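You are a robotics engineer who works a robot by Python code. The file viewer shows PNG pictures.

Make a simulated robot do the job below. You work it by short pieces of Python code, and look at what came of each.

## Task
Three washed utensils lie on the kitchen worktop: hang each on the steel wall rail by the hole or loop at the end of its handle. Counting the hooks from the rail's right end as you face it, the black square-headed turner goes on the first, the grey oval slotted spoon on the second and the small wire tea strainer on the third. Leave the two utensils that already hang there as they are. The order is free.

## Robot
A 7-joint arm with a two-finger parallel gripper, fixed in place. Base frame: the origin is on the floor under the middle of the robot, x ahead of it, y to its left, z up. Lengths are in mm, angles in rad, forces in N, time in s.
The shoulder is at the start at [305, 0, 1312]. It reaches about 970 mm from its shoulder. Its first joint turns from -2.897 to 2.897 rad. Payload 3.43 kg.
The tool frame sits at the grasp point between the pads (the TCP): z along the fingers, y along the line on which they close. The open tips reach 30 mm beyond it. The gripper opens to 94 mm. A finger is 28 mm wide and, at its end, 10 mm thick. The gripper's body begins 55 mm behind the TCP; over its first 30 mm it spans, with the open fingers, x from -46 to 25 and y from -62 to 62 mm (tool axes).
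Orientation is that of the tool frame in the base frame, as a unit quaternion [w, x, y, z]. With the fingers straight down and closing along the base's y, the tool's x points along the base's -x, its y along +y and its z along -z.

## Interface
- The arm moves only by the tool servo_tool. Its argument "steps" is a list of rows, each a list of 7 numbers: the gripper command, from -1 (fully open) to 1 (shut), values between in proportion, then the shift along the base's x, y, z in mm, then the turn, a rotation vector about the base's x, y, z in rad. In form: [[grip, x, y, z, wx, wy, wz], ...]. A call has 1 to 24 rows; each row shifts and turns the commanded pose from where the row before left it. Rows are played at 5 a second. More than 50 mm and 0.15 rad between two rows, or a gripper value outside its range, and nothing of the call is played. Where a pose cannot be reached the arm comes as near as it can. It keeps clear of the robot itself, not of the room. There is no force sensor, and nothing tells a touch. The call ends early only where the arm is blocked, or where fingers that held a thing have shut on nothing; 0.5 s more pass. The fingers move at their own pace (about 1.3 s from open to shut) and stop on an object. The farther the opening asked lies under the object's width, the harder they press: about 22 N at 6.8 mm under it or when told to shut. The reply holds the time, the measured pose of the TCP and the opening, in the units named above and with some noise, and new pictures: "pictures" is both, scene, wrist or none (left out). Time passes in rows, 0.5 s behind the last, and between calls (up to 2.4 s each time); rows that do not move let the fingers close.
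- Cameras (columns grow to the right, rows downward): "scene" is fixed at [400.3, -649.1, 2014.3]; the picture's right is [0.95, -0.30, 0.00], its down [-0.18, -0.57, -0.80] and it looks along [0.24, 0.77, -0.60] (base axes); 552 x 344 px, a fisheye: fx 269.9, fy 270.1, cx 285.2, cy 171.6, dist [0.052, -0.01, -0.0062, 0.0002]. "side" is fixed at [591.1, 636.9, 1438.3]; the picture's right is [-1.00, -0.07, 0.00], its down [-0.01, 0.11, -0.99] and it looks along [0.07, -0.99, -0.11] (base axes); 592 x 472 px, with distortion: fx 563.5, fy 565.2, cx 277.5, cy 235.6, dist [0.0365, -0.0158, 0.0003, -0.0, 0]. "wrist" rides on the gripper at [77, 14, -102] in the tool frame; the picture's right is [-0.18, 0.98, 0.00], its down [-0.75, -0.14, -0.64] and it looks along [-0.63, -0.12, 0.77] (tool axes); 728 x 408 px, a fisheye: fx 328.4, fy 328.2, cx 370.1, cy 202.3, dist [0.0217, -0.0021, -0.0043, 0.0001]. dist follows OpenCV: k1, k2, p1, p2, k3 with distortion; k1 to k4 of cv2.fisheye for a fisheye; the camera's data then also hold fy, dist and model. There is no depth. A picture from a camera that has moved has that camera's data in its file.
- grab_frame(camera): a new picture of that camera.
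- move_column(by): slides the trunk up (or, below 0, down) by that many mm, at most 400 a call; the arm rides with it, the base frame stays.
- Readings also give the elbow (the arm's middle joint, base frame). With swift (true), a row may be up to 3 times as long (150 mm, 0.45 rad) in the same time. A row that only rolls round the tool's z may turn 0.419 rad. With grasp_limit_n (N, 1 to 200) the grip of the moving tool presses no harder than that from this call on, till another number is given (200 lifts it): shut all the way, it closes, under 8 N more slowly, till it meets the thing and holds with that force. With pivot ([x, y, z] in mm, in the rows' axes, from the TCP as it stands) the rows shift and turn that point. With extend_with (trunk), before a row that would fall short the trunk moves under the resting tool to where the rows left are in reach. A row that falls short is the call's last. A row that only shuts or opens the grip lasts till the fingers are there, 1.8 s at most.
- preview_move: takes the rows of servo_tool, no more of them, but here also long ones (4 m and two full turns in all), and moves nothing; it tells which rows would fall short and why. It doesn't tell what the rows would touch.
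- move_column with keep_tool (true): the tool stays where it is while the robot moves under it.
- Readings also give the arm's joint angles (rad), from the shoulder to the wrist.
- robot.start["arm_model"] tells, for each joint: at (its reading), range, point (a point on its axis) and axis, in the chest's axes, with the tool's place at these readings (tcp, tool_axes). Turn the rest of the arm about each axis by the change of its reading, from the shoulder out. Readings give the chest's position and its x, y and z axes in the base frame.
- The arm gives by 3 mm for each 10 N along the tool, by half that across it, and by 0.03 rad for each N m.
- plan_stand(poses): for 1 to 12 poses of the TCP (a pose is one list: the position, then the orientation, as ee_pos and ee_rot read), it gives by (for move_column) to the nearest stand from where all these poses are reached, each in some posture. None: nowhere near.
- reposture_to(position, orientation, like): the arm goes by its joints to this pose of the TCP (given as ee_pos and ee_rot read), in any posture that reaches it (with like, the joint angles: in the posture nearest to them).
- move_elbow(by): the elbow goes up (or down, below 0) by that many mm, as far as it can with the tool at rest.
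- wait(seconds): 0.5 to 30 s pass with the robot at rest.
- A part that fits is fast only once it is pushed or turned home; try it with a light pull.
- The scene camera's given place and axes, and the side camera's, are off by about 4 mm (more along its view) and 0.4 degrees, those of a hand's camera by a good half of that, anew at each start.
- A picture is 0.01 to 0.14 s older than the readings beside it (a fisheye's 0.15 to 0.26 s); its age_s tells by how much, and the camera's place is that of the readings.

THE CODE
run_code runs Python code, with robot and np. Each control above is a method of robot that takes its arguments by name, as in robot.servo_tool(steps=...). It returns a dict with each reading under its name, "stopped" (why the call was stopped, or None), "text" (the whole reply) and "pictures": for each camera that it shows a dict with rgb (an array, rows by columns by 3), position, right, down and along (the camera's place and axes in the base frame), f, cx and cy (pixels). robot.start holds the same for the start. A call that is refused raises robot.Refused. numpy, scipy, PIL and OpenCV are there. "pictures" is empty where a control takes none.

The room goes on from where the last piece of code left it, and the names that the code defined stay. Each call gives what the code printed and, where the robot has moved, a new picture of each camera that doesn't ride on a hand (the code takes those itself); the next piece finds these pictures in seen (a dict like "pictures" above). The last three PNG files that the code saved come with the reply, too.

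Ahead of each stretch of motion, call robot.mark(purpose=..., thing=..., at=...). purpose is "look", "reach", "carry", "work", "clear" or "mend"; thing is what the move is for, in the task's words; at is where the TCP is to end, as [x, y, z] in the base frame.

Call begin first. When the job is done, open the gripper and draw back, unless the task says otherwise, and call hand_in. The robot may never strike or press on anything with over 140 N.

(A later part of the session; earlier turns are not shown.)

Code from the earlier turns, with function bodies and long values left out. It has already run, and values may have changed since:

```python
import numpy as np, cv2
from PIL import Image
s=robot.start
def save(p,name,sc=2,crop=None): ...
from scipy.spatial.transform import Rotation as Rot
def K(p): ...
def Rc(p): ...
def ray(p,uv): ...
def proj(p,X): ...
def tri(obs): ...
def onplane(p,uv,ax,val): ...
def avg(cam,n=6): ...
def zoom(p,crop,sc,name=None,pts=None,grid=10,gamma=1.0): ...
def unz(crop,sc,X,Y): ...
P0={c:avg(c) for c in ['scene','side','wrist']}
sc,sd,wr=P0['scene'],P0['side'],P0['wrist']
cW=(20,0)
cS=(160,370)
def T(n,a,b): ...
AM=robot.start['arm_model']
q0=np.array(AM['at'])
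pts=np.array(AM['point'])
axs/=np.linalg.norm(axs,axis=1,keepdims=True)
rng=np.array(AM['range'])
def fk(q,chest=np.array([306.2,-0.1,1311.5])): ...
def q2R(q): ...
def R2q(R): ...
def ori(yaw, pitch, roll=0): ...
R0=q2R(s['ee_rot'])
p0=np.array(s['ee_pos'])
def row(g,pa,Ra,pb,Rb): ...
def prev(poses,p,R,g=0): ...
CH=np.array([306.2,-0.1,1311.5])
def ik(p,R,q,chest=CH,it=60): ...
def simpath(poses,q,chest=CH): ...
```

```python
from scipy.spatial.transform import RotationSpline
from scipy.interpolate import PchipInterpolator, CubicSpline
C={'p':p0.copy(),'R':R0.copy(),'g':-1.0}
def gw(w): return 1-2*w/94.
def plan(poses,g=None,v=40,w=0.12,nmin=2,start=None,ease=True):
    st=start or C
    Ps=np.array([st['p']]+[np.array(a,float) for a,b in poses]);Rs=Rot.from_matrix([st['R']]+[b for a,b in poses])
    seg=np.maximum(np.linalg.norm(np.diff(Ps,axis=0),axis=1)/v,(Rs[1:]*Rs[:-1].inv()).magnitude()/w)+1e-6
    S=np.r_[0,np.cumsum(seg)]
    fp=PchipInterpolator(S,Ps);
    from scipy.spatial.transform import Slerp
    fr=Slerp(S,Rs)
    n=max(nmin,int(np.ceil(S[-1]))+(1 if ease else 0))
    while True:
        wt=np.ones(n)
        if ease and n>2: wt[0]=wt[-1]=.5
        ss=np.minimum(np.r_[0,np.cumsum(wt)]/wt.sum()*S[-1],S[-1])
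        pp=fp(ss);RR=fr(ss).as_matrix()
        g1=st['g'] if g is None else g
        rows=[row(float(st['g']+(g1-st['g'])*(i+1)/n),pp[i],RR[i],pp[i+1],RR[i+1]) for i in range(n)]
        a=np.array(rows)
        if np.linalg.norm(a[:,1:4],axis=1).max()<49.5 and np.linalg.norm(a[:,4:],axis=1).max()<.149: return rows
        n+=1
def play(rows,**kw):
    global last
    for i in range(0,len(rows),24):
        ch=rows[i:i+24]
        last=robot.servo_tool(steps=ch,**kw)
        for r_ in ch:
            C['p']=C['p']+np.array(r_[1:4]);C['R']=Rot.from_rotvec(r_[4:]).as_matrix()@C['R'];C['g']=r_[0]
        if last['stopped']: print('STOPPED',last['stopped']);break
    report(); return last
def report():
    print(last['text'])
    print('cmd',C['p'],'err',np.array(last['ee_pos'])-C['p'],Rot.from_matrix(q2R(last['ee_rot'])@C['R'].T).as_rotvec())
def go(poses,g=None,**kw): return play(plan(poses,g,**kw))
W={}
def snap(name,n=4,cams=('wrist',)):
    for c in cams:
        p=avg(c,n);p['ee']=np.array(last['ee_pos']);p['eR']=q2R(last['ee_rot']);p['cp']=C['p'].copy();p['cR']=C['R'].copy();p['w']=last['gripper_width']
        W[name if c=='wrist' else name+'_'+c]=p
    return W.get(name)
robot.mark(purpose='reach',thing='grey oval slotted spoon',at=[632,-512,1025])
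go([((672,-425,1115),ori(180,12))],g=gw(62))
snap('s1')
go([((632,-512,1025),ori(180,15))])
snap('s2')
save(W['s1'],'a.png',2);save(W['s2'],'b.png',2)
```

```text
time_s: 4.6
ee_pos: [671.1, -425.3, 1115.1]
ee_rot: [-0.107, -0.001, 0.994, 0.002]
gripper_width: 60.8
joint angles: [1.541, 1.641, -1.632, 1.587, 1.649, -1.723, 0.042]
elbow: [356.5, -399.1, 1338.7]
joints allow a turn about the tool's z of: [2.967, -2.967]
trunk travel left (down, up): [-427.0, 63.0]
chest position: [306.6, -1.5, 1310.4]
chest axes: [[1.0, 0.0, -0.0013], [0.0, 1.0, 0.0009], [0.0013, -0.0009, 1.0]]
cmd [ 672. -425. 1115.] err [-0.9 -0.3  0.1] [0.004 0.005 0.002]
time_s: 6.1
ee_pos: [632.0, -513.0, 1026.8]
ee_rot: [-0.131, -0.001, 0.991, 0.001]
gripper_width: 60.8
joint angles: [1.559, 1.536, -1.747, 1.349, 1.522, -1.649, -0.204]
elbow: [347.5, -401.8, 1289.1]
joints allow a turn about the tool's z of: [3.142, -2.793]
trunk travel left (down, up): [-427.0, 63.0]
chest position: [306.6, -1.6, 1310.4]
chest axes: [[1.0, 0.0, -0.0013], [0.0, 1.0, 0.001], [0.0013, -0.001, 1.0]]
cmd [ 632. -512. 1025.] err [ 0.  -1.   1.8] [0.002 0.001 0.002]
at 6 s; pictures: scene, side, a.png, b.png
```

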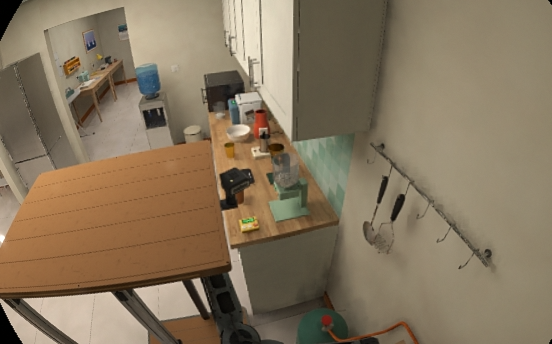

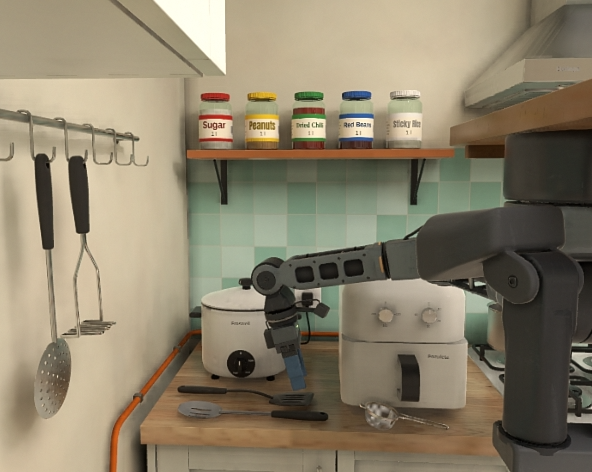

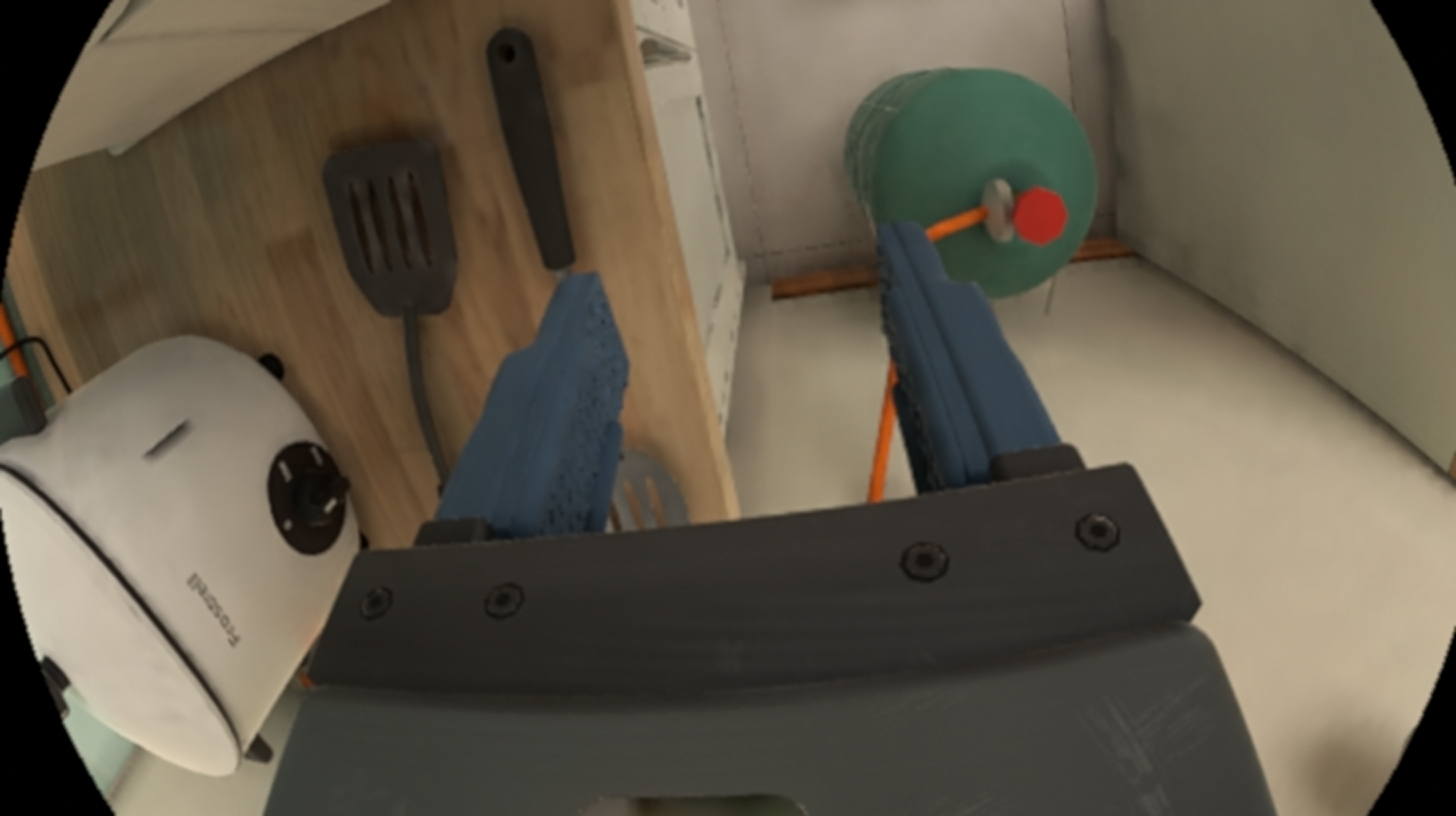

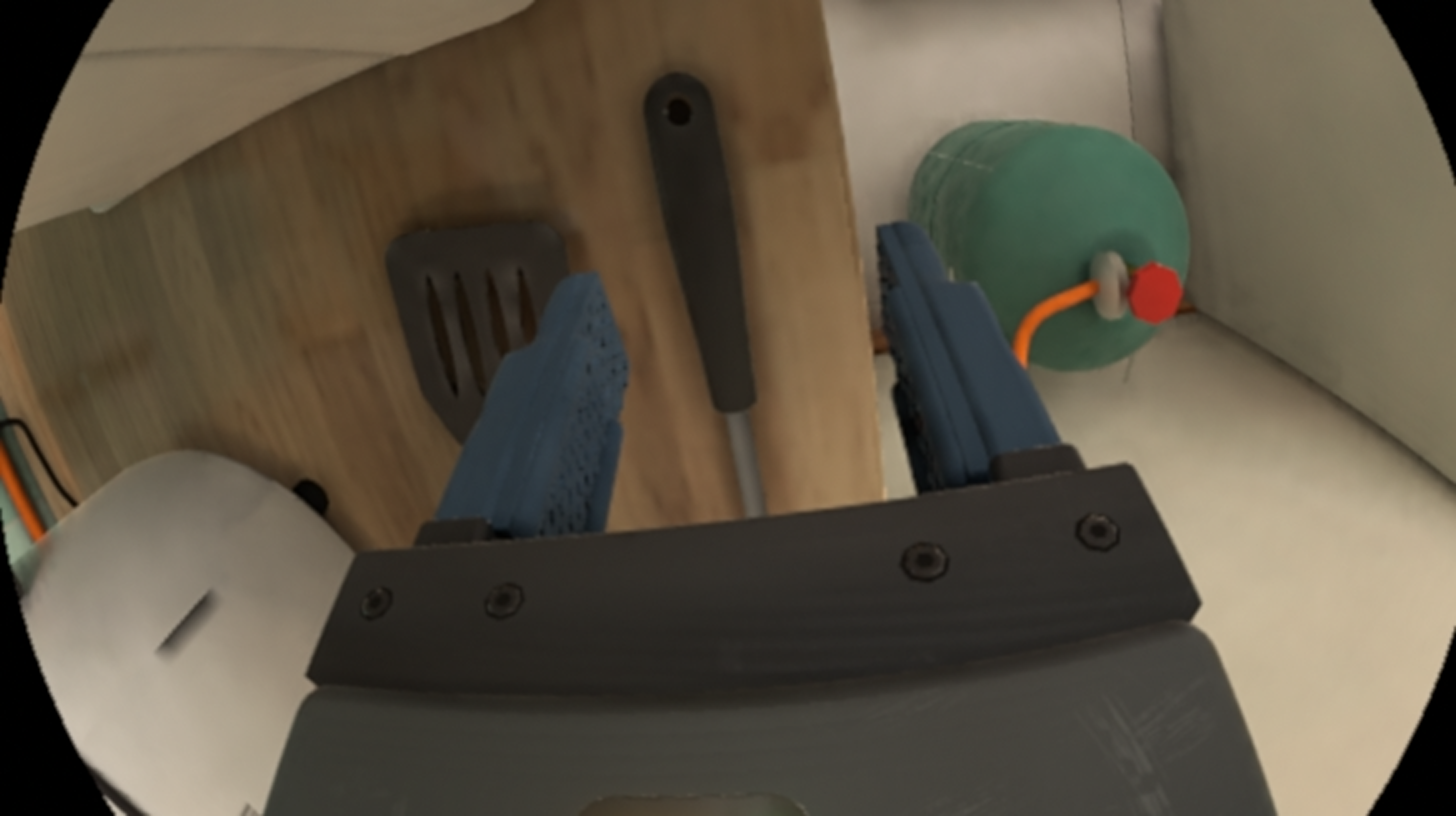

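```python
P1={c:avg(c,8) for c in ['scene','side']}
a=zoom(W['s1'],(220,5,320,150),7,gamma=.6);b=zoom(W['s2'],(300,25,400,228),5,gamma=.6)
Image.fromarray(np.hstack([a,b])).save('a.png')
zoom(P1['side'],(0,100,160,190),9,'b.png')
zoom(P1['scene'],(405,190,500,280),11,'c.png')
for k in ['s1','s2']:
    p=W[k];print(p['position'],p['eR'].T@(p['position']-p['ee']),p['eR'].T@Rc(p))
```

```text
[ 619.5 -411.3 1230.8] [  75.007   14.565 -102.014] [[-0.187 -0.753 -0.63 ]
 [ 0.982 -0.142 -0.122]
 [ 0.002 -0.642  0.767]]
[ 585.4 -497.3 1145.9] [  75.911   16.048 -102.873] [[-0.187 -0.755 -0.629]
 [ 0.982 -0.144 -0.119]
 [-0.    -0.64   0.769]]
at 6 s; pictures: a.png, b.png, c.png
```

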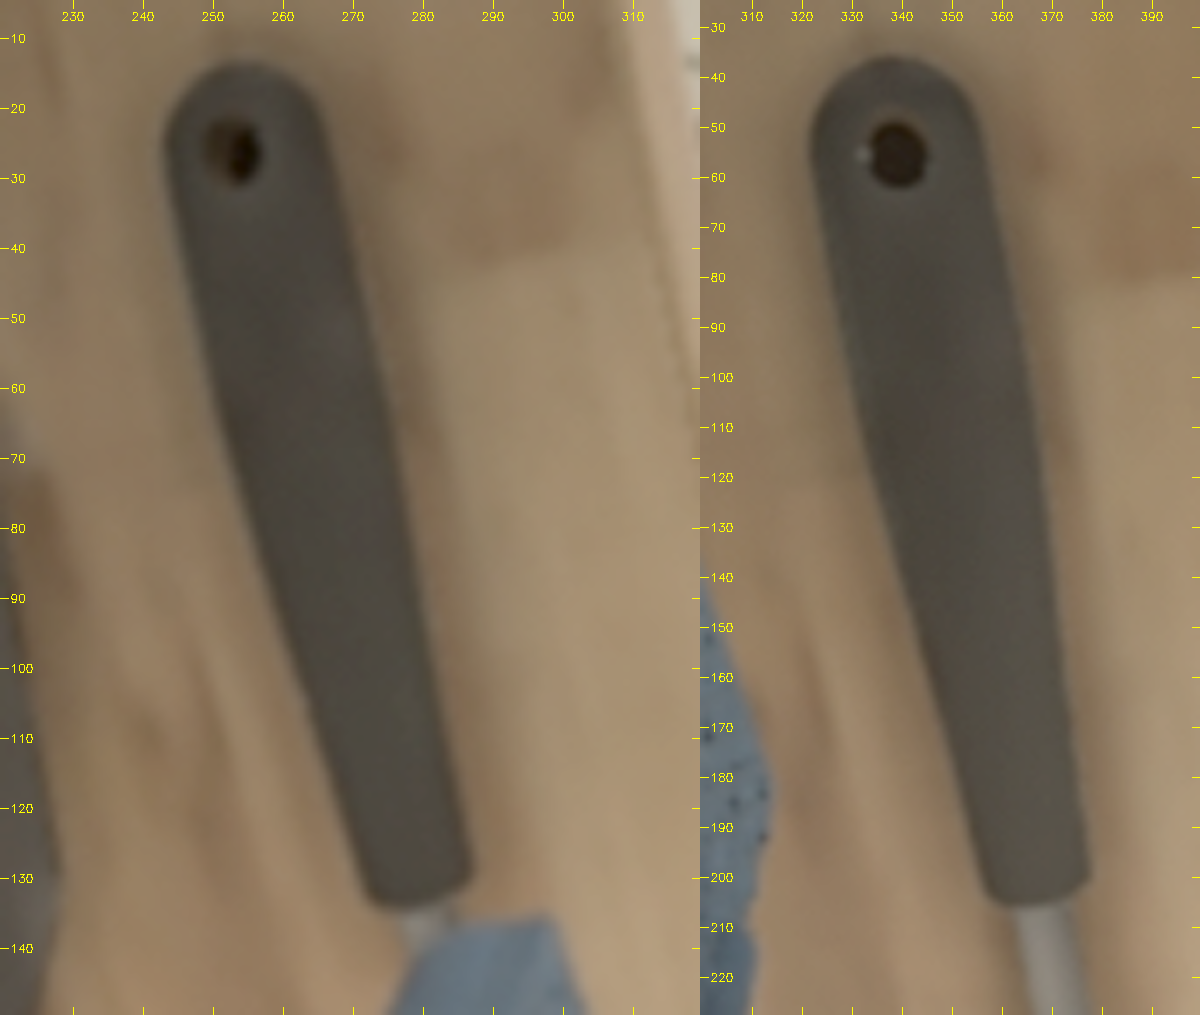

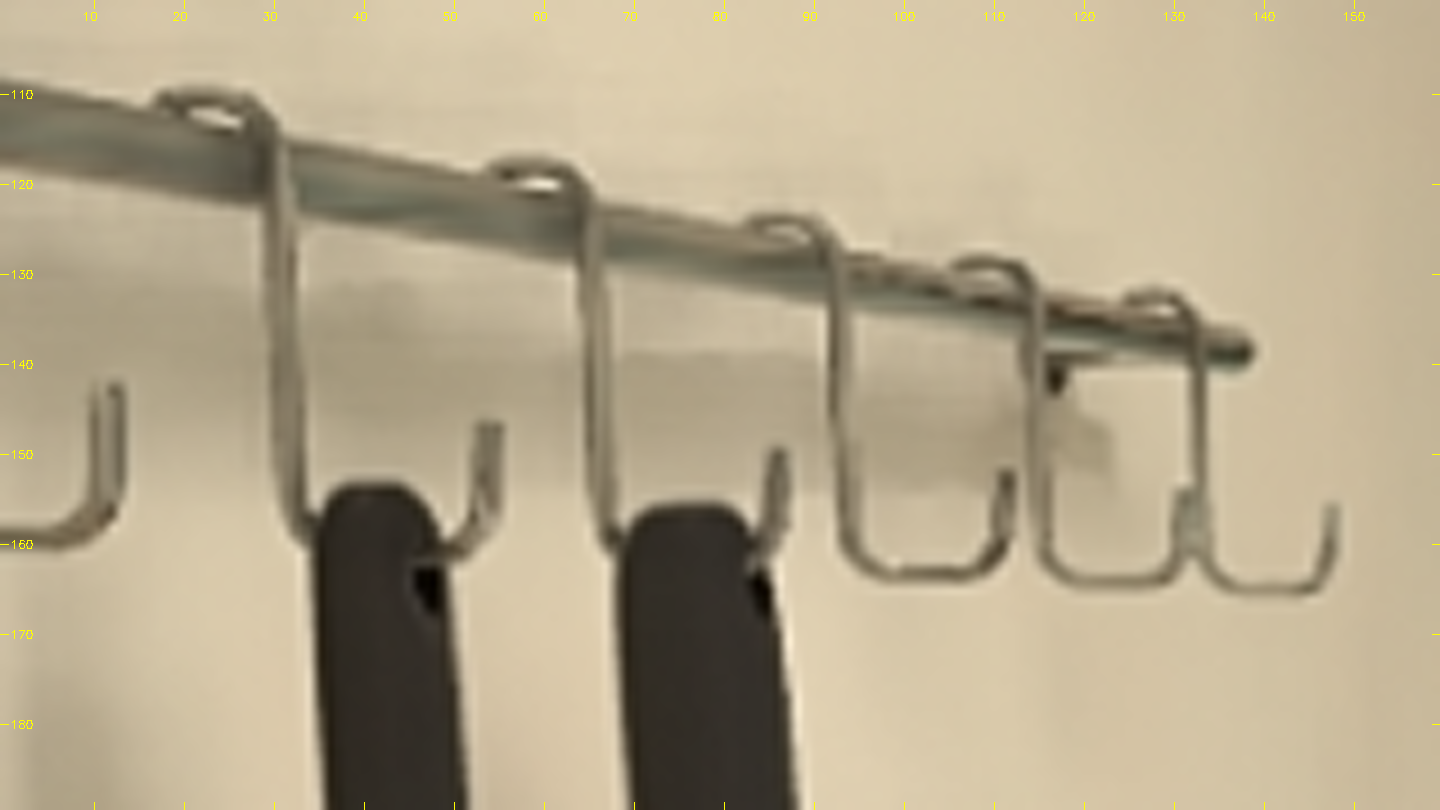

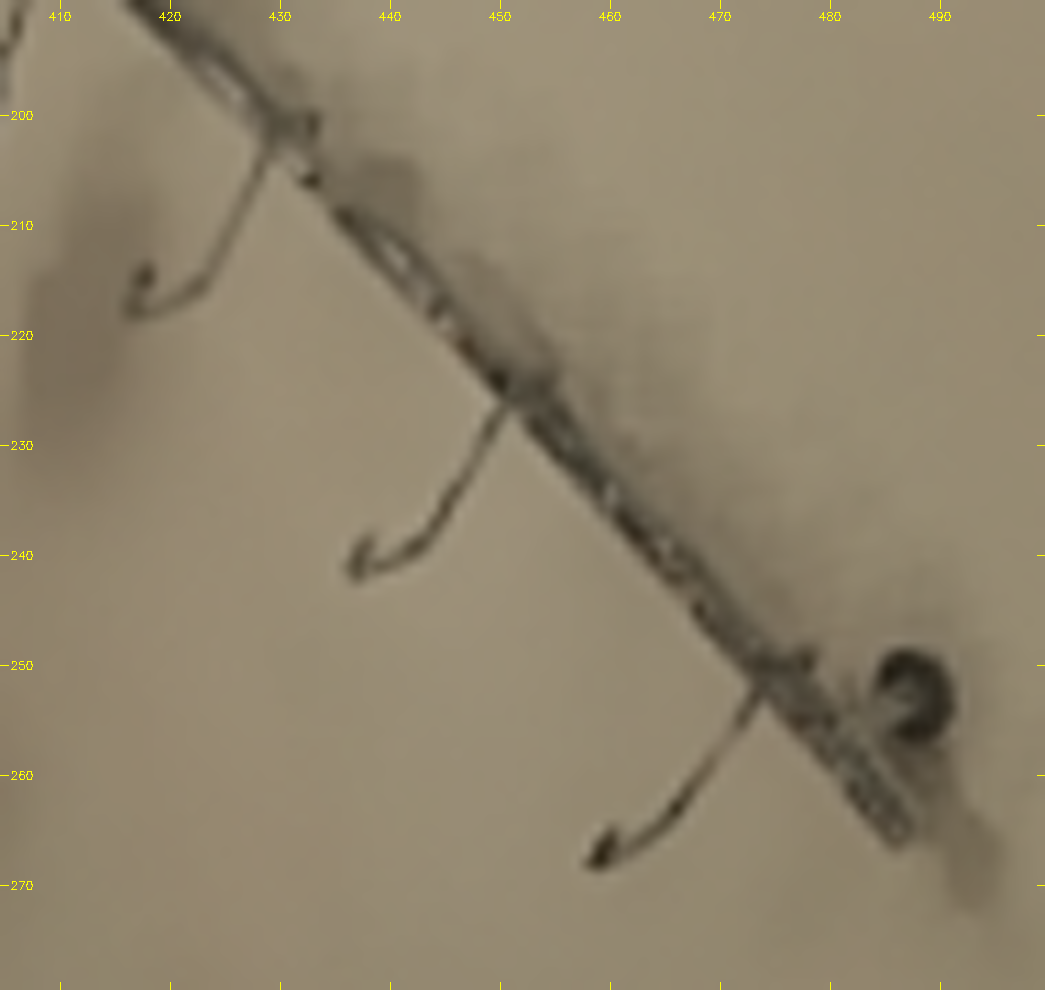

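```python
s1,s2=W['s1'],W['s2'];sd=P1['side'];sc=P1['scene']
print('hole',tri([(s1,(252.8,25.7)),(s2,(338.8,55.2))]),tri([(s1,(252.8,25.7)),(s2,(338.8,55.2)),(sd,(321.9,412.7))]))
print('hstart',tri([(s1,(279.8,133.0)),(s2,(367.8,204.5))]),tri([(s1,(279.8,133.0)),(s2,(367.8,204.5)),(sd,(270.7,412.8))]))
print('end',tri([(s1,(253.7,13.2)),(s2,(338,35.7))]),tri([(s1,(253.7,13.2)),(s2,(338,35.7)),(sd,(327.6,415.8))]))
print('valve',tri([(s1,(520.5,107.8)),(s2,(577.5,146.2)),(sc,(326.5,319.5))]))
print('foot',tri([(s1,(135,183)),(s2,(155,248)),(sd,(270,378))]))
for z in (930,):
    for n,q in dict(holeL=(332.8,55),holeR=(345.2,55.5),holeT=(338.5,48.3),holeB=(339,62.3),wL=(321.4,56),wR=(356,55),mL=(330.5,107),mR=(365,103),sL=(355.8,200),sR=(377.8,198)).items(): print(n,onplane(s2,q,2,z))
for n,a,b in [(1,(460.3,264.6),(147.6,155.6)),(2,(438.3,238.2),(131.3,153.6)),(3,(418.2,213.2),(111.3,151.6))]:
    print(n,tri([(sc,a),(sd,b)]))
for q in [(111.3,151.6),(111,158),(109.5,161.5),(106,163.3),(98,163.3),(94,160),(93,150),(92.3,130)]: print(q,onplane(sd,q,1,-273))
for q in [(11.2,142),(11.6,154),(9.3,150),(13.5,150),(9.5,157.5),(4,159.5)]: print(q,onplane(sd,q,1,25))
zoom(sd,(255,360,345,430),14,'a.png',gamma=.7)
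for k,q in [('s1',[1.541, 1.641, -1.632, 1.587, 1.649, -1.723, 0.042]),('s2',[1.559, 1.536, -1.747, 1.349, 1.522, -1.649, -0.204])]:
    print(fk(q)[0],W[k]['ee'],W[k]['cR'].T@(W[k]['position']-W[k]['cp']))
```

```text
hole (array([ 576.616, -526.976,  923.137]), [[-0.1, 0.7], [0.2, -0.9]]) (array([ 576.484, -525.686,  928.691]), [[-1.1, -0.0], [0.9, -1.6], [-0.6, 0.1]])
hstart (array([ 686.025, -527.322,  924.253]), [[-0.4, 0.6], [0.6, -0.8]]) (array([ 685.554, -527.126,  924.944]), [[-0.6, 0.3], [0.6, -1.0], [-0.2, -0.1]])
end (array([ 563.14 , -526.218,  914.66 ]), [[-0.0, 0.2], [0.0, -0.3]]) (array([ 563.852, -524.393,  922.745]), [[-1.2, -0.2], [1.2, -0.7], [-0.3, 0.2]])
valve (array([ 782.323, -157.41 ,  595.465]), [[-1.0, 0.7], [0.1, 1.4], [-0.8, -0.1]])
foot (array([ 703.931, -749.808,  917.843]), [[-0.5, 0.7], [0.8, -0.0], [0.3, 0.2]])
holeL [ 576.524 -530.081  930.   ]
holeR [ 578.484 -522.315  930.   ]
holeT [ 572.983 -525.63   930.   ]
holeB [ 582.049 -527.086  930.   ]
wL [ 575.575 -537.471  930.   ]
wR [ 579.514 -515.476  930.   ]
mL [ 610.002 -538.54   930.   ]
mR [ 611.588 -515.581  930.   ]
sL [ 679.094 -535.019  930.   ]
sR [ 680.056 -518.99   930.   ]
1 (array([ 926.463, -472.721, 1472.591]), [[-0.6, 0.8], [-0.9, -0.9]])
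2 (array([ 926.398, -374.194, 1473.125]), [[-0.4, 0.7], [-0.9, -0.9]])
3 (array([ 927.491, -273.656, 1474.586]), [[-0.7, 1.2], [-1.8, -2.0]])
(111.3, 151.6) [ 924.404 -273.    1471.368]
(111, 158) [ 925.272 -273.    1461.082]
(109.5, 161.5) [ 927.965 -273.    1455.442]
(106, 163.3) [ 933.883 -273.    1452.532]
(98, 163.3) [ 947.182 -273.    1452.514]
(94, 160) [ 953.626 -273.    1457.833]
(93, 150) [ 954.645 -273.    1473.93 ]
(92.3, 130) [ 954.504 -273.    1505.914]
(11.2, 142) [ 926.886   25.    1470.881]
(11.6, 154) [ 927.19    25.    1457.843]
(9.3, 150) [ 929.535   25.    1462.194]
(13.5, 150) [ 924.796   25.    1462.199]
(9.5, 157.5) [ 929.783   25.    1454.023]
(4, 159.5) [ 936.132   25.    1451.829]
[ 669.678 -424.579 1119.548] [ 671.1 -425.3 1115.1] [  75.429   13.7   -102.354]
[ 630.334 -512.229 1031.013] [ 632.  -513.  1026.8] [  76.303   14.7   -104.719]
at 6 s; pictures: a.png
```

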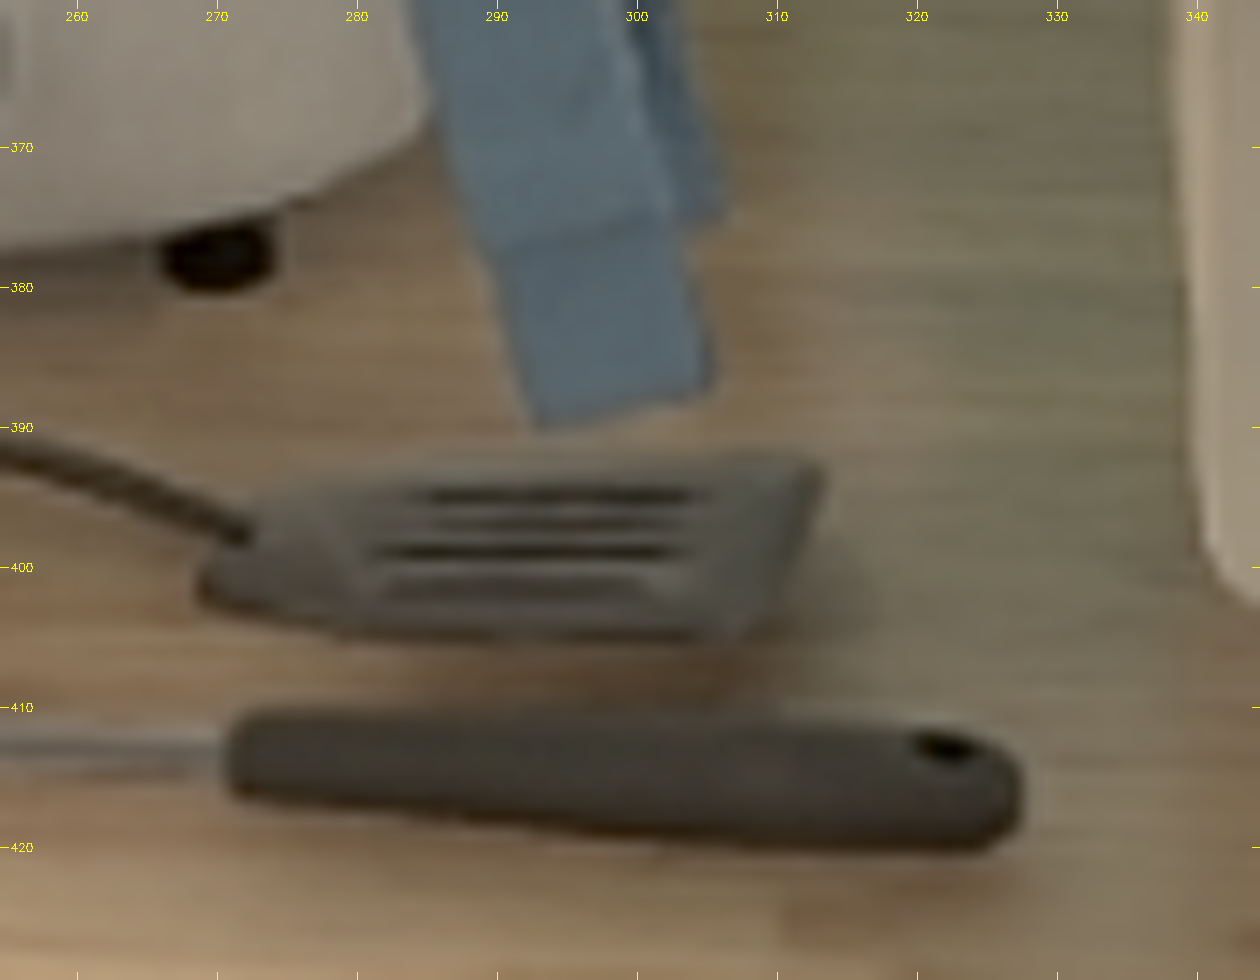

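```python
def fingerpts(p,R,w):
    o=[]
    for sy in (1,-1):
        for yy in (w/2,w/2+10):
            for x in (-14,14): o.append(p+R@np.array([x,sy*yy,30]))
    return np.array(o)
F=fingerpts((s2['ee']+s2['cp'])/2,s2['cR'],60.8);print(F,proj(sd,F))
a=zoom(sd,(280,365,320,400),16,pts=proj(sd,F))
F0=fingerpts(p0,R0,93.9);print(proj(sd,F0))
b=zoom(P0['side'],(65,230,145,300),8,pts=proj(sd,F0))
Image.fromarray(np.hstack([a,b])).save('a.png')
camT=np.array([76.3,14.3,-102.2]);camR=Rc(dict(right=[-0.185,0.983,0],down=[-0.754,-0.142,-0.641],along=[-0.630,-0.119,0.768]))
def wcam(p,R,src=None):
    c=dict(src or s2);c['position']=p+R@camT;M=R@camR;c['right'],c['down'],c['along']=M[:,0],M[:,1],M[:,2];return c
TC=wcam(np.zeros(3),np.eye(3))
zoom(s2,(240,90,500,280),5,'b.png',pts=proj(TC,fingerpts(np.zeros(3),np.eye(3),60.8)),gamma=.6)
x1=robot.grab_frame(camera='wrist');x2=robot.grab_frame(camera='wrist')
print(x1.keys(),np.abs(x1['pictures']['wrist']['rgb'].astype(int)-x2['pictures']['wrist']['rgb']).mean(),x1['pictures']['wrist']['position'],x2['pictures']['wrist']['position'])
sw=robot.start['pictures']['wrist'];print(R0.T@(sw['position']-p0),R0.T@Rc(sw))
```

```text
[[ 637.758 -482.1    993.299]
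 [ 610.712 -482.1   1000.546]
 [ 637.758 -472.1    993.299]
 [ 610.712 -472.1   1000.546]
 [ 637.758 -542.9    993.299]
 [ 610.712 -542.9   1000.546]
 [ 637.758 -552.9    993.299]
 [ 610.712 -552.9   1000.546]] [[291.868 390.536]
 [305.05  387.461]
 [291.659 392.426]
 [304.955 389.328]
 [293.065 379.715]
 [305.594 376.771]
 [293.251 378.037]
 [305.679 375.114]]
[[ 75.769 277.574]
 [101.162 277.906]
 [ 71.783 279.315]
 [ 97.592 279.656]
 [107.677 263.631]
 [129.733 263.897]
 [110.581 262.362]
 [132.333 262.622]]
dict_keys(['stopped', 'text', 'taken', 'pictures']) 3.633653621705092 [ 585.4 -497.3 1145.9] [ 585.4 -497.3 1145.9]
[  76.198   13.7   -101.253] [[-0.183 -0.756 -0.629]
 [ 0.983 -0.141 -0.117]
 [-0.    -0.639  0.769]]
at 6 s; pictures: a.png, b.png
```

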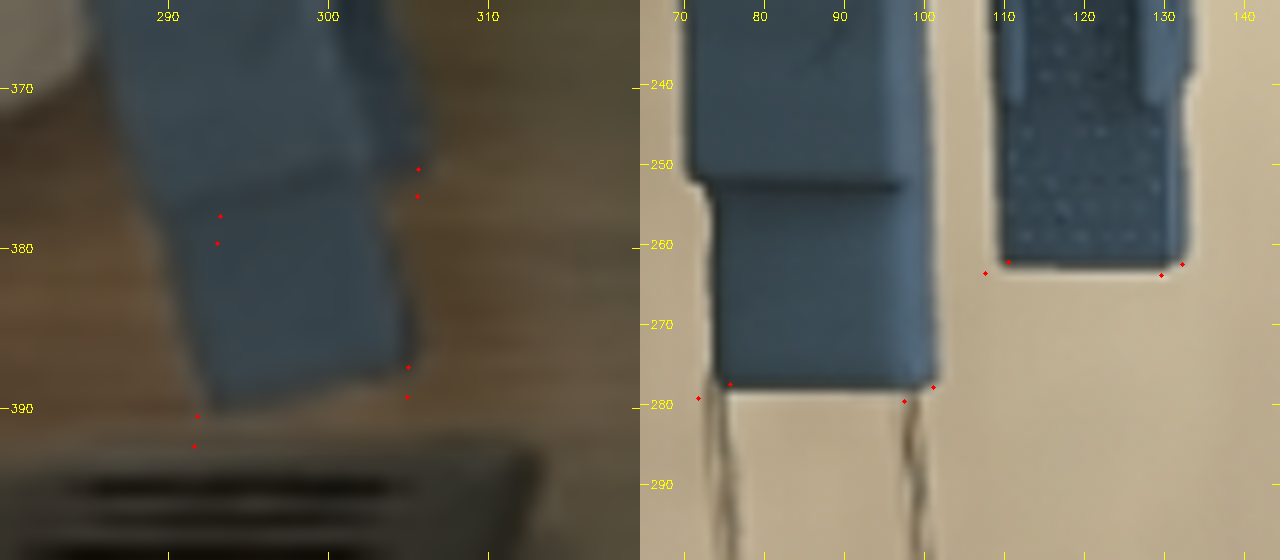

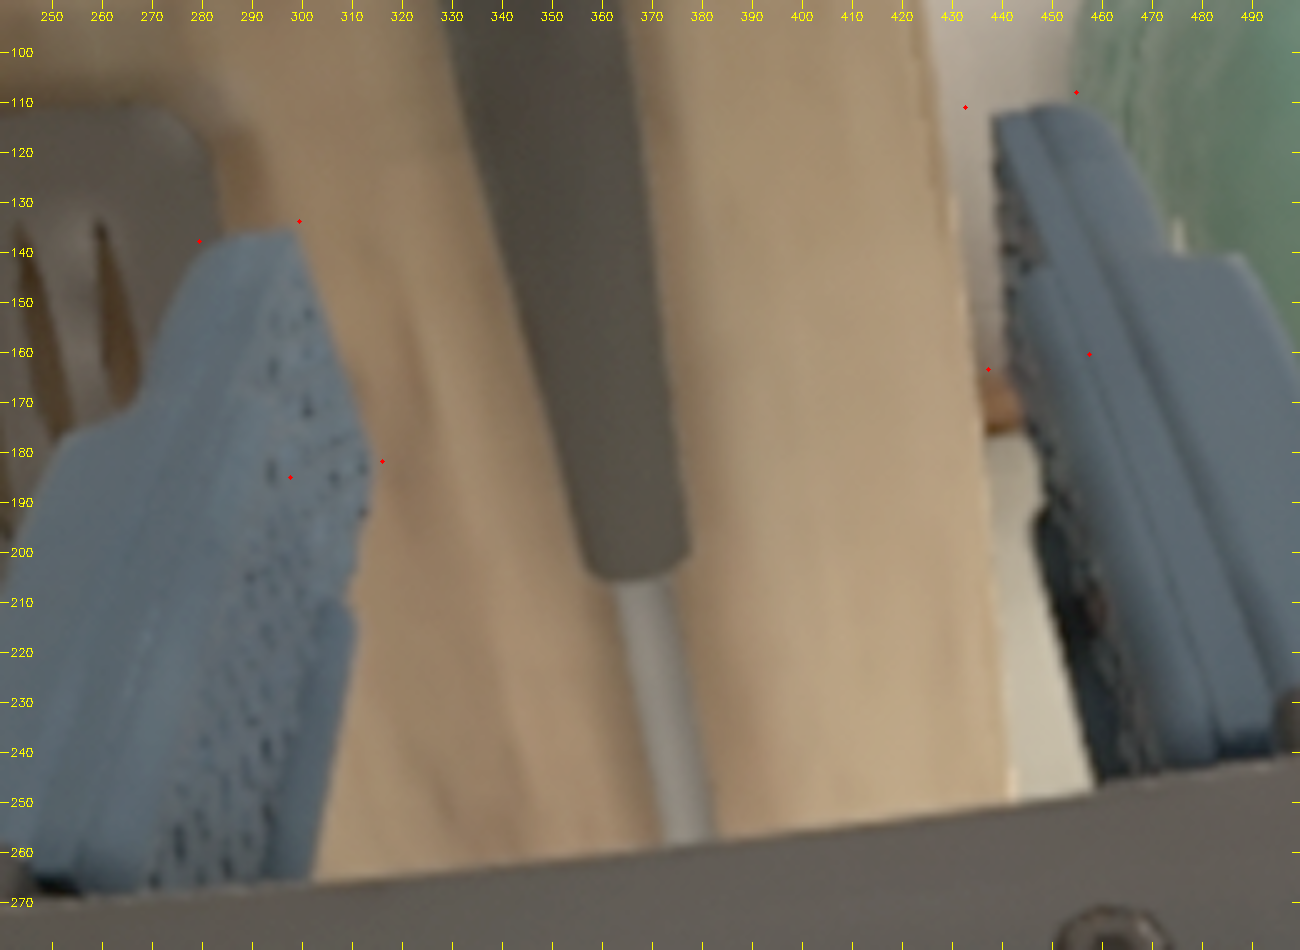

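```python
from scipy import ndimage as ndi
def ortho(p,xs,ys,z):
    X,Y=np.meshgrid(xs,ys);uv=proj(p,np.c_[X.ravel(),Y.ravel(),np.full(X.size,z)]).astype(np.float32)
    return cv2.remap(p['rgb'],uv[:,0].reshape(X.shape),uv[:,1].reshape(X.shape),cv2.INTER_CUBIC)
def hp(im): g=im.astype(float).mean(2);return ndi.gaussian_filter(g,.8)-ndi.gaussian_filter(g,5)
def ncc(a,b): a=a-a.mean();b=b-b.mean();return (a*b).sum()/np.sqrt((a*a).sum()*(b*b).sum())
camT=np.array([76.5,13.3,-101.8]);TC=wcam(np.zeros(3),np.eye(3))
for lab,(A,B) in dict(given=(s1,s2),cmd=(wcam(s1['cp'],s1['cR'],s1),wcam(s2['cp'],s2['cR'],s2)),ee=(wcam(s1['ee'],s1['eR'],s1),wcam(s2['ee'],s2['eR'],s2))).items():
  for xs,ys in [(np.arange(560,680,1.),np.arange(-505,-475,1.)),(np.arange(555,590,1.),np.arange(-620,-550,1.)),(np.arange(570,680,1.),np.arange(-760,-670,1.))]:
    zs=np.arange(895,930,1.);sco=[ncc(hp(ortho(A,xs,ys,z)),hp(ortho(B,xs,ys,z))) for z in zs];print(lab,zs[np.argmax(sco)],round(max(sco),2))
print(onplane(sd,[(300,414.8),(320,415.6),(273,413.4)],1,-527.5))
print('edge s2',onplane(s2,[(432,130),(425,95),(440,230)],2,912))
print('edge side',onplane(sd,[(290,429.7),(200,426.5)],2,912))
Image.fromarray(np.vstack([ortho(p,np.arange(520,960,.4),np.arange(-440,-760,-.4),920) for p in (s1,wr)])).save('a.png')
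```

```text
given 908.0 0.45
given 905.0 0.88
given 895.0 0.81
cmd 903.0 0.45
cmd 901.0 0.9
cmd 896.0 0.89
ee 900.0 0.75
ee 895.0 0.76
ee 896.0 0.36
[[ 622.062 -527.5    922.142]
 [ 579.263 -527.5    921.719]
 [ 680.181 -527.5    923.481]]
edge s2 [[ 640.865 -472.742  912.   ]
 [ 614.81  -474.34   912.   ]
 [ 724.492 -475.007  912.   ]]
edge side [[ 641.221 -477.394  912.   ]
 [ 829.369 -479.785  912.   ]]
at 6 s; pictures: a.png
```

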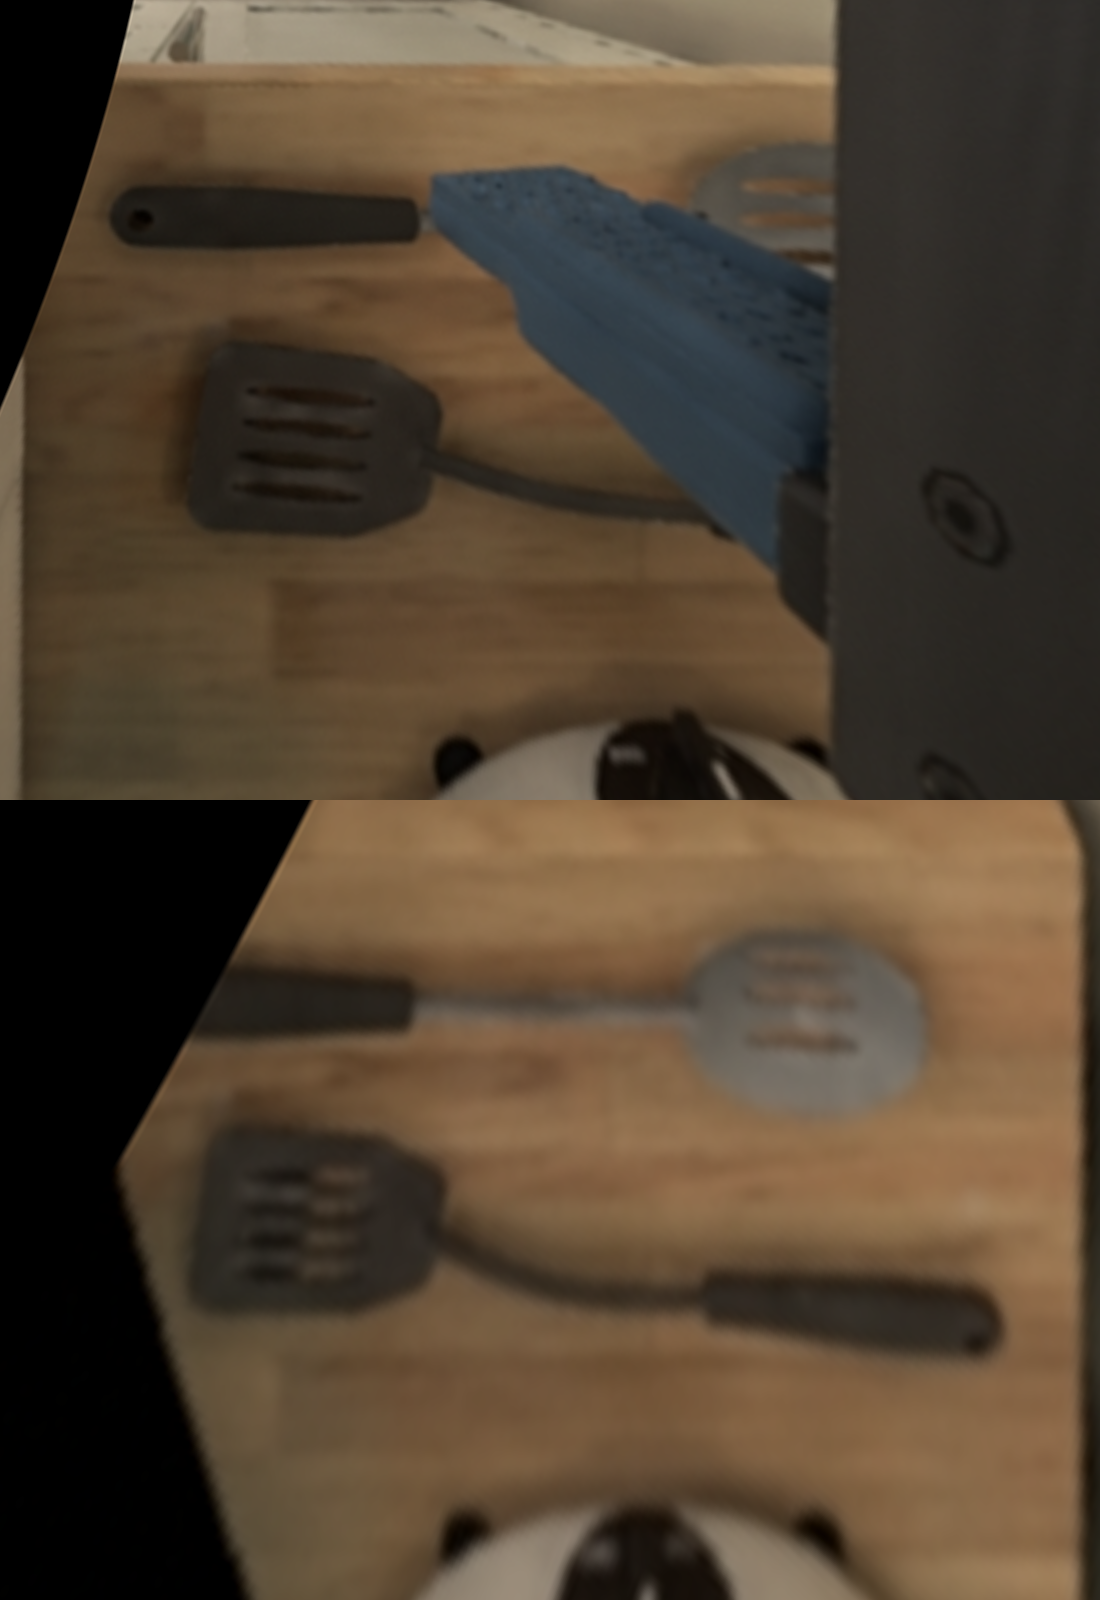

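```python
robot.mark(purpose='reach',thing='grey oval slotted spoon',at=[629,-528,946])
go([((629,-528,956),ori(180,17))],g=gw(48),v=25)
snap('s3',6,('wrist','side'))
s3=W['s3'];F=fingerpts(s3['ee'],s3['cR'],s3['w'])
zoom(W['s3_side'],(260,375,340,435),14,'a.png',pts=proj(sd,F),gamma=.7)
save(s3,'b.png',2)
```

```text
time_s: 7.4
ee_pos: [629.6, -530.2, 956.2]
ee_rot: [-0.146, 0.0, 0.989, 0.002]
gripper_width: 47.8
joint angles: [1.506, 1.442, -1.812, 1.199, 1.457, -1.583, -0.274]
elbow: [369.6, -392.0, 1252.4]
joints allow a turn about the tool's z of: [3.316, -2.618]
trunk travel left (down, up): [-427.0, 63.0]
chest position: [306.8, -1.7, 1313.4]
chest axes: [[1.0, 0.0, -0.0013], [0.0, 1.0, 0.001], [0.0013, -0.001, 1.0]]
cmd [ 629. -528.  956.] err [ 0.6 -2.2  0.2] [ 0.004 -0.004 -0.001]
at 7 s; pictures: scene, side, a.png, b.png
```

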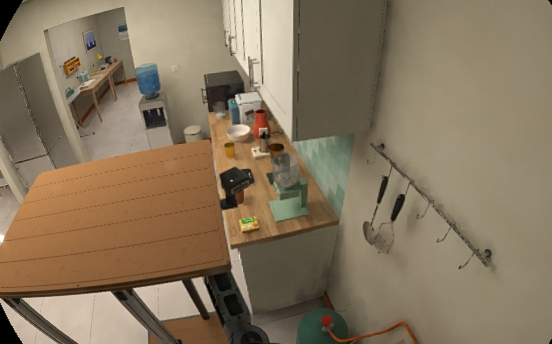

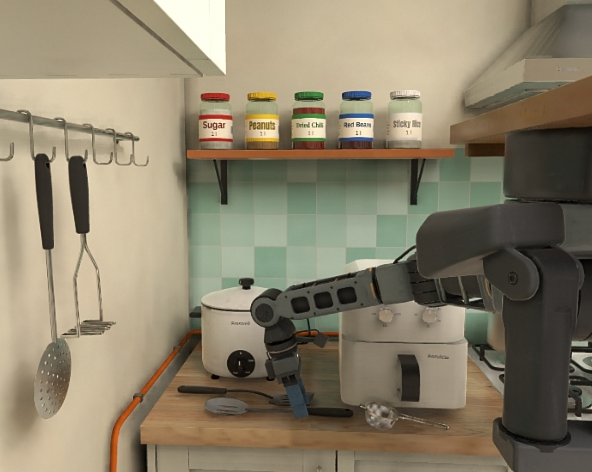

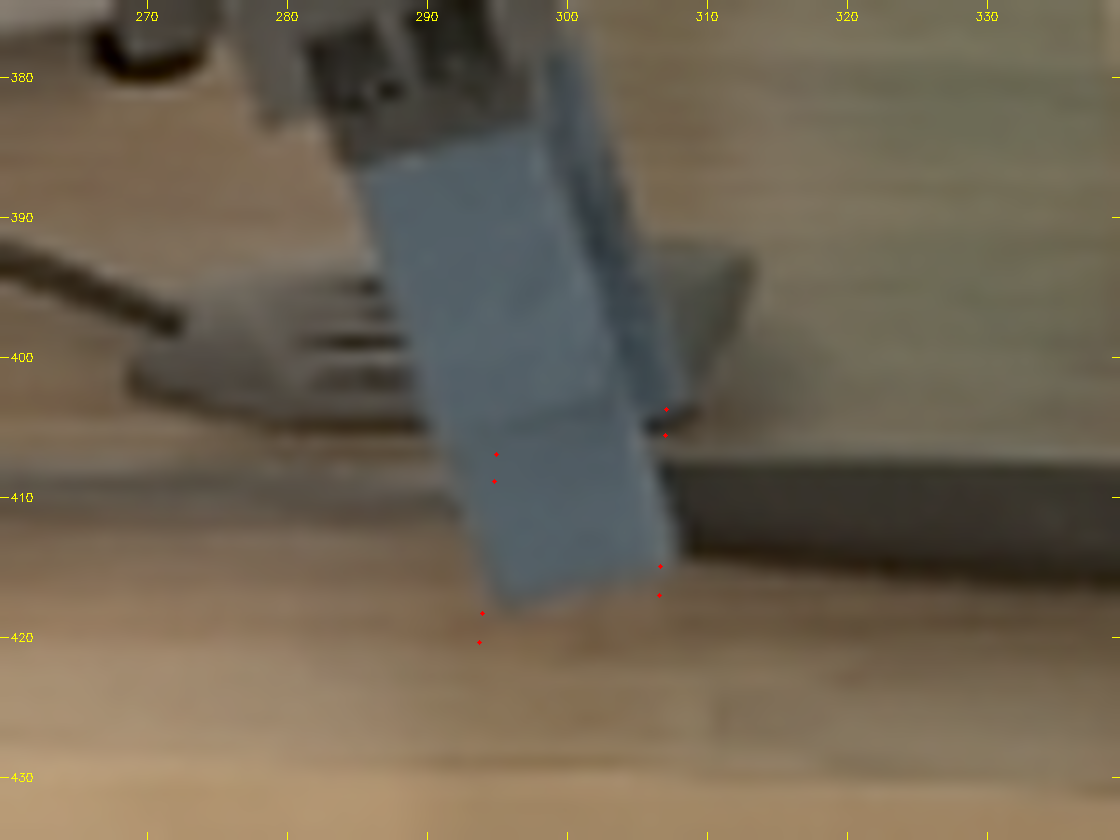

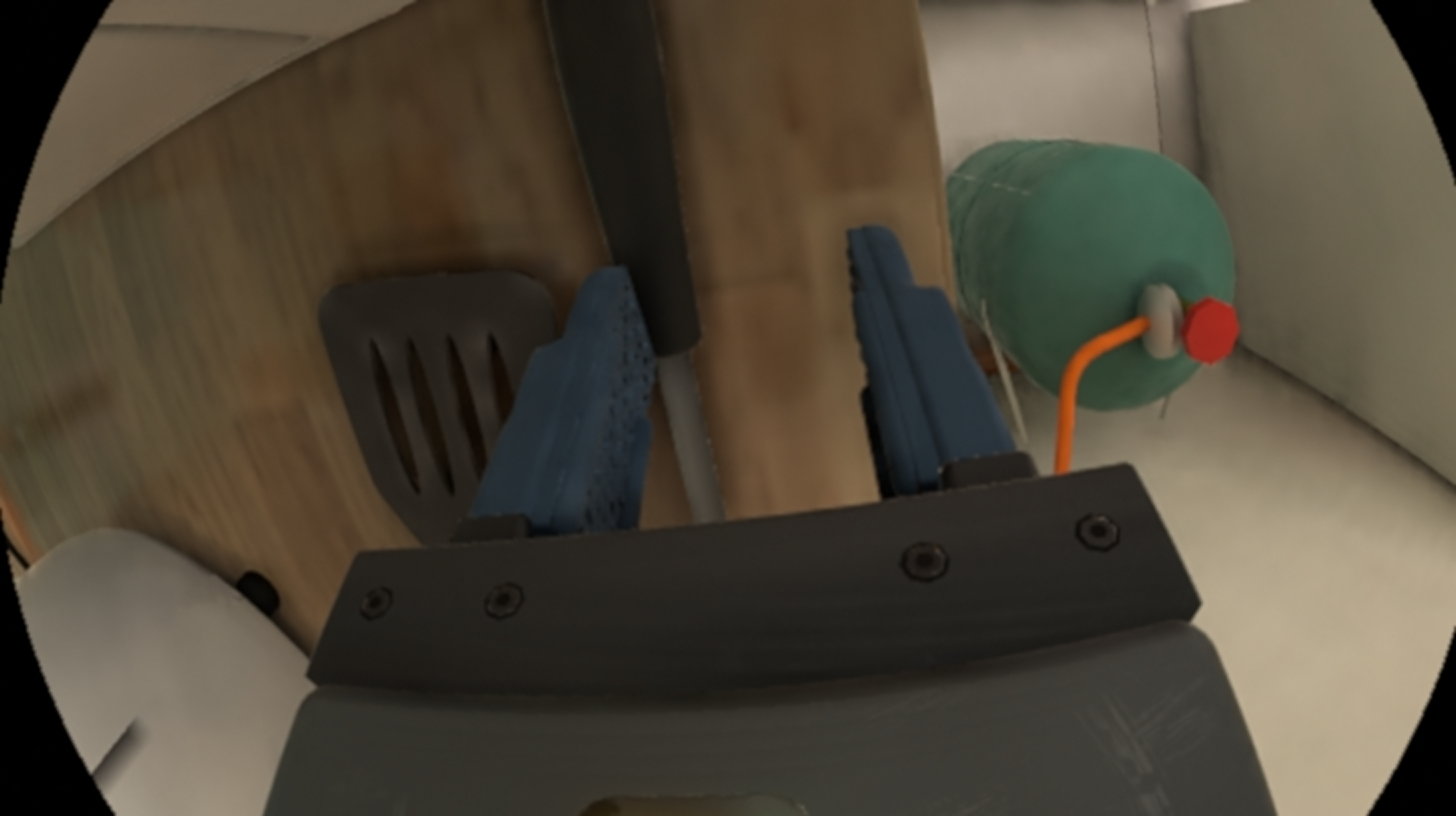

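```python
snap('s3b',6,('wrist','side'));s3=W['s3b']
a=zoom(P1['side'],(160,370,470,450),5,grid=20);b=zoom(W['s3b_side'],(160,370,470,450),5,grid=20)
Image.fromarray(np.vstack([a,b])).save('a.png')
for lab,(A,B) in dict(a=(s1,s3),b=(s2,s3)).items():
  for xs,ys in [(np.arange(580,610,1.),np.arange(-505,-480,1.)),(np.arange(570,590,1.),np.arange(-640,-570,1.)),(np.arange(570,680,1.),np.arange(-760,-670,1.))]:
    zs=np.arange(890,930,1.);sco=[ncc(hp(ortho(A,xs,ys,z)),hp(ortho(B,xs,ys,z))) for z in zs];print(lab,zs[np.argmax(sco)],round(max(sco),2))
for z in (915,920):
  print(z,onplane(s3,[(272,3),(326,3),(304,125),(346,128),(338,176),(353.5,260)],2,z))
  print(onplane(sd,[(353,413),(205,404)],2,z))
Image.fromarray(np.vstack([ortho(p,np.arange(500,760,.25),np.arange(-460,-680,-.25),910) for p in (s2,s3)])).save('b.png')
```

```text
a 907.0 0.84
a 892.0 0.65
a 918.0 0.9
b 897.0 0.91
b 921.0 0.77
b 910.0 0.92
915 [[ 541.35  -564.907  915.   ]
 [ 548.629 -538.703  915.   ]
 [ 606.198 -561.922  915.   ]
 [ 611.799 -541.109  915.   ]
 [ 636.011 -550.399  915.   ]
 [ 688.32  -552.741  915.   ]]
[[ 506.876 -561.211  915.   ]
 [ 839.998 -586.678  915.   ]]
920 [[ 542.744 -563.4    920.   ]
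 [ 549.799 -538.004  920.   ]
 [ 605.59  -560.507  920.   ]
 [ 611.018 -540.337  920.   ]
 [ 634.482 -549.339  920.   ]
 [ 685.176 -551.61   920.   ]]
[[ 507.68  -549.764  920.   ]
 [ 837.62  -574.987  920.   ]]
at 7 s; pictures: a.png, b.png
```

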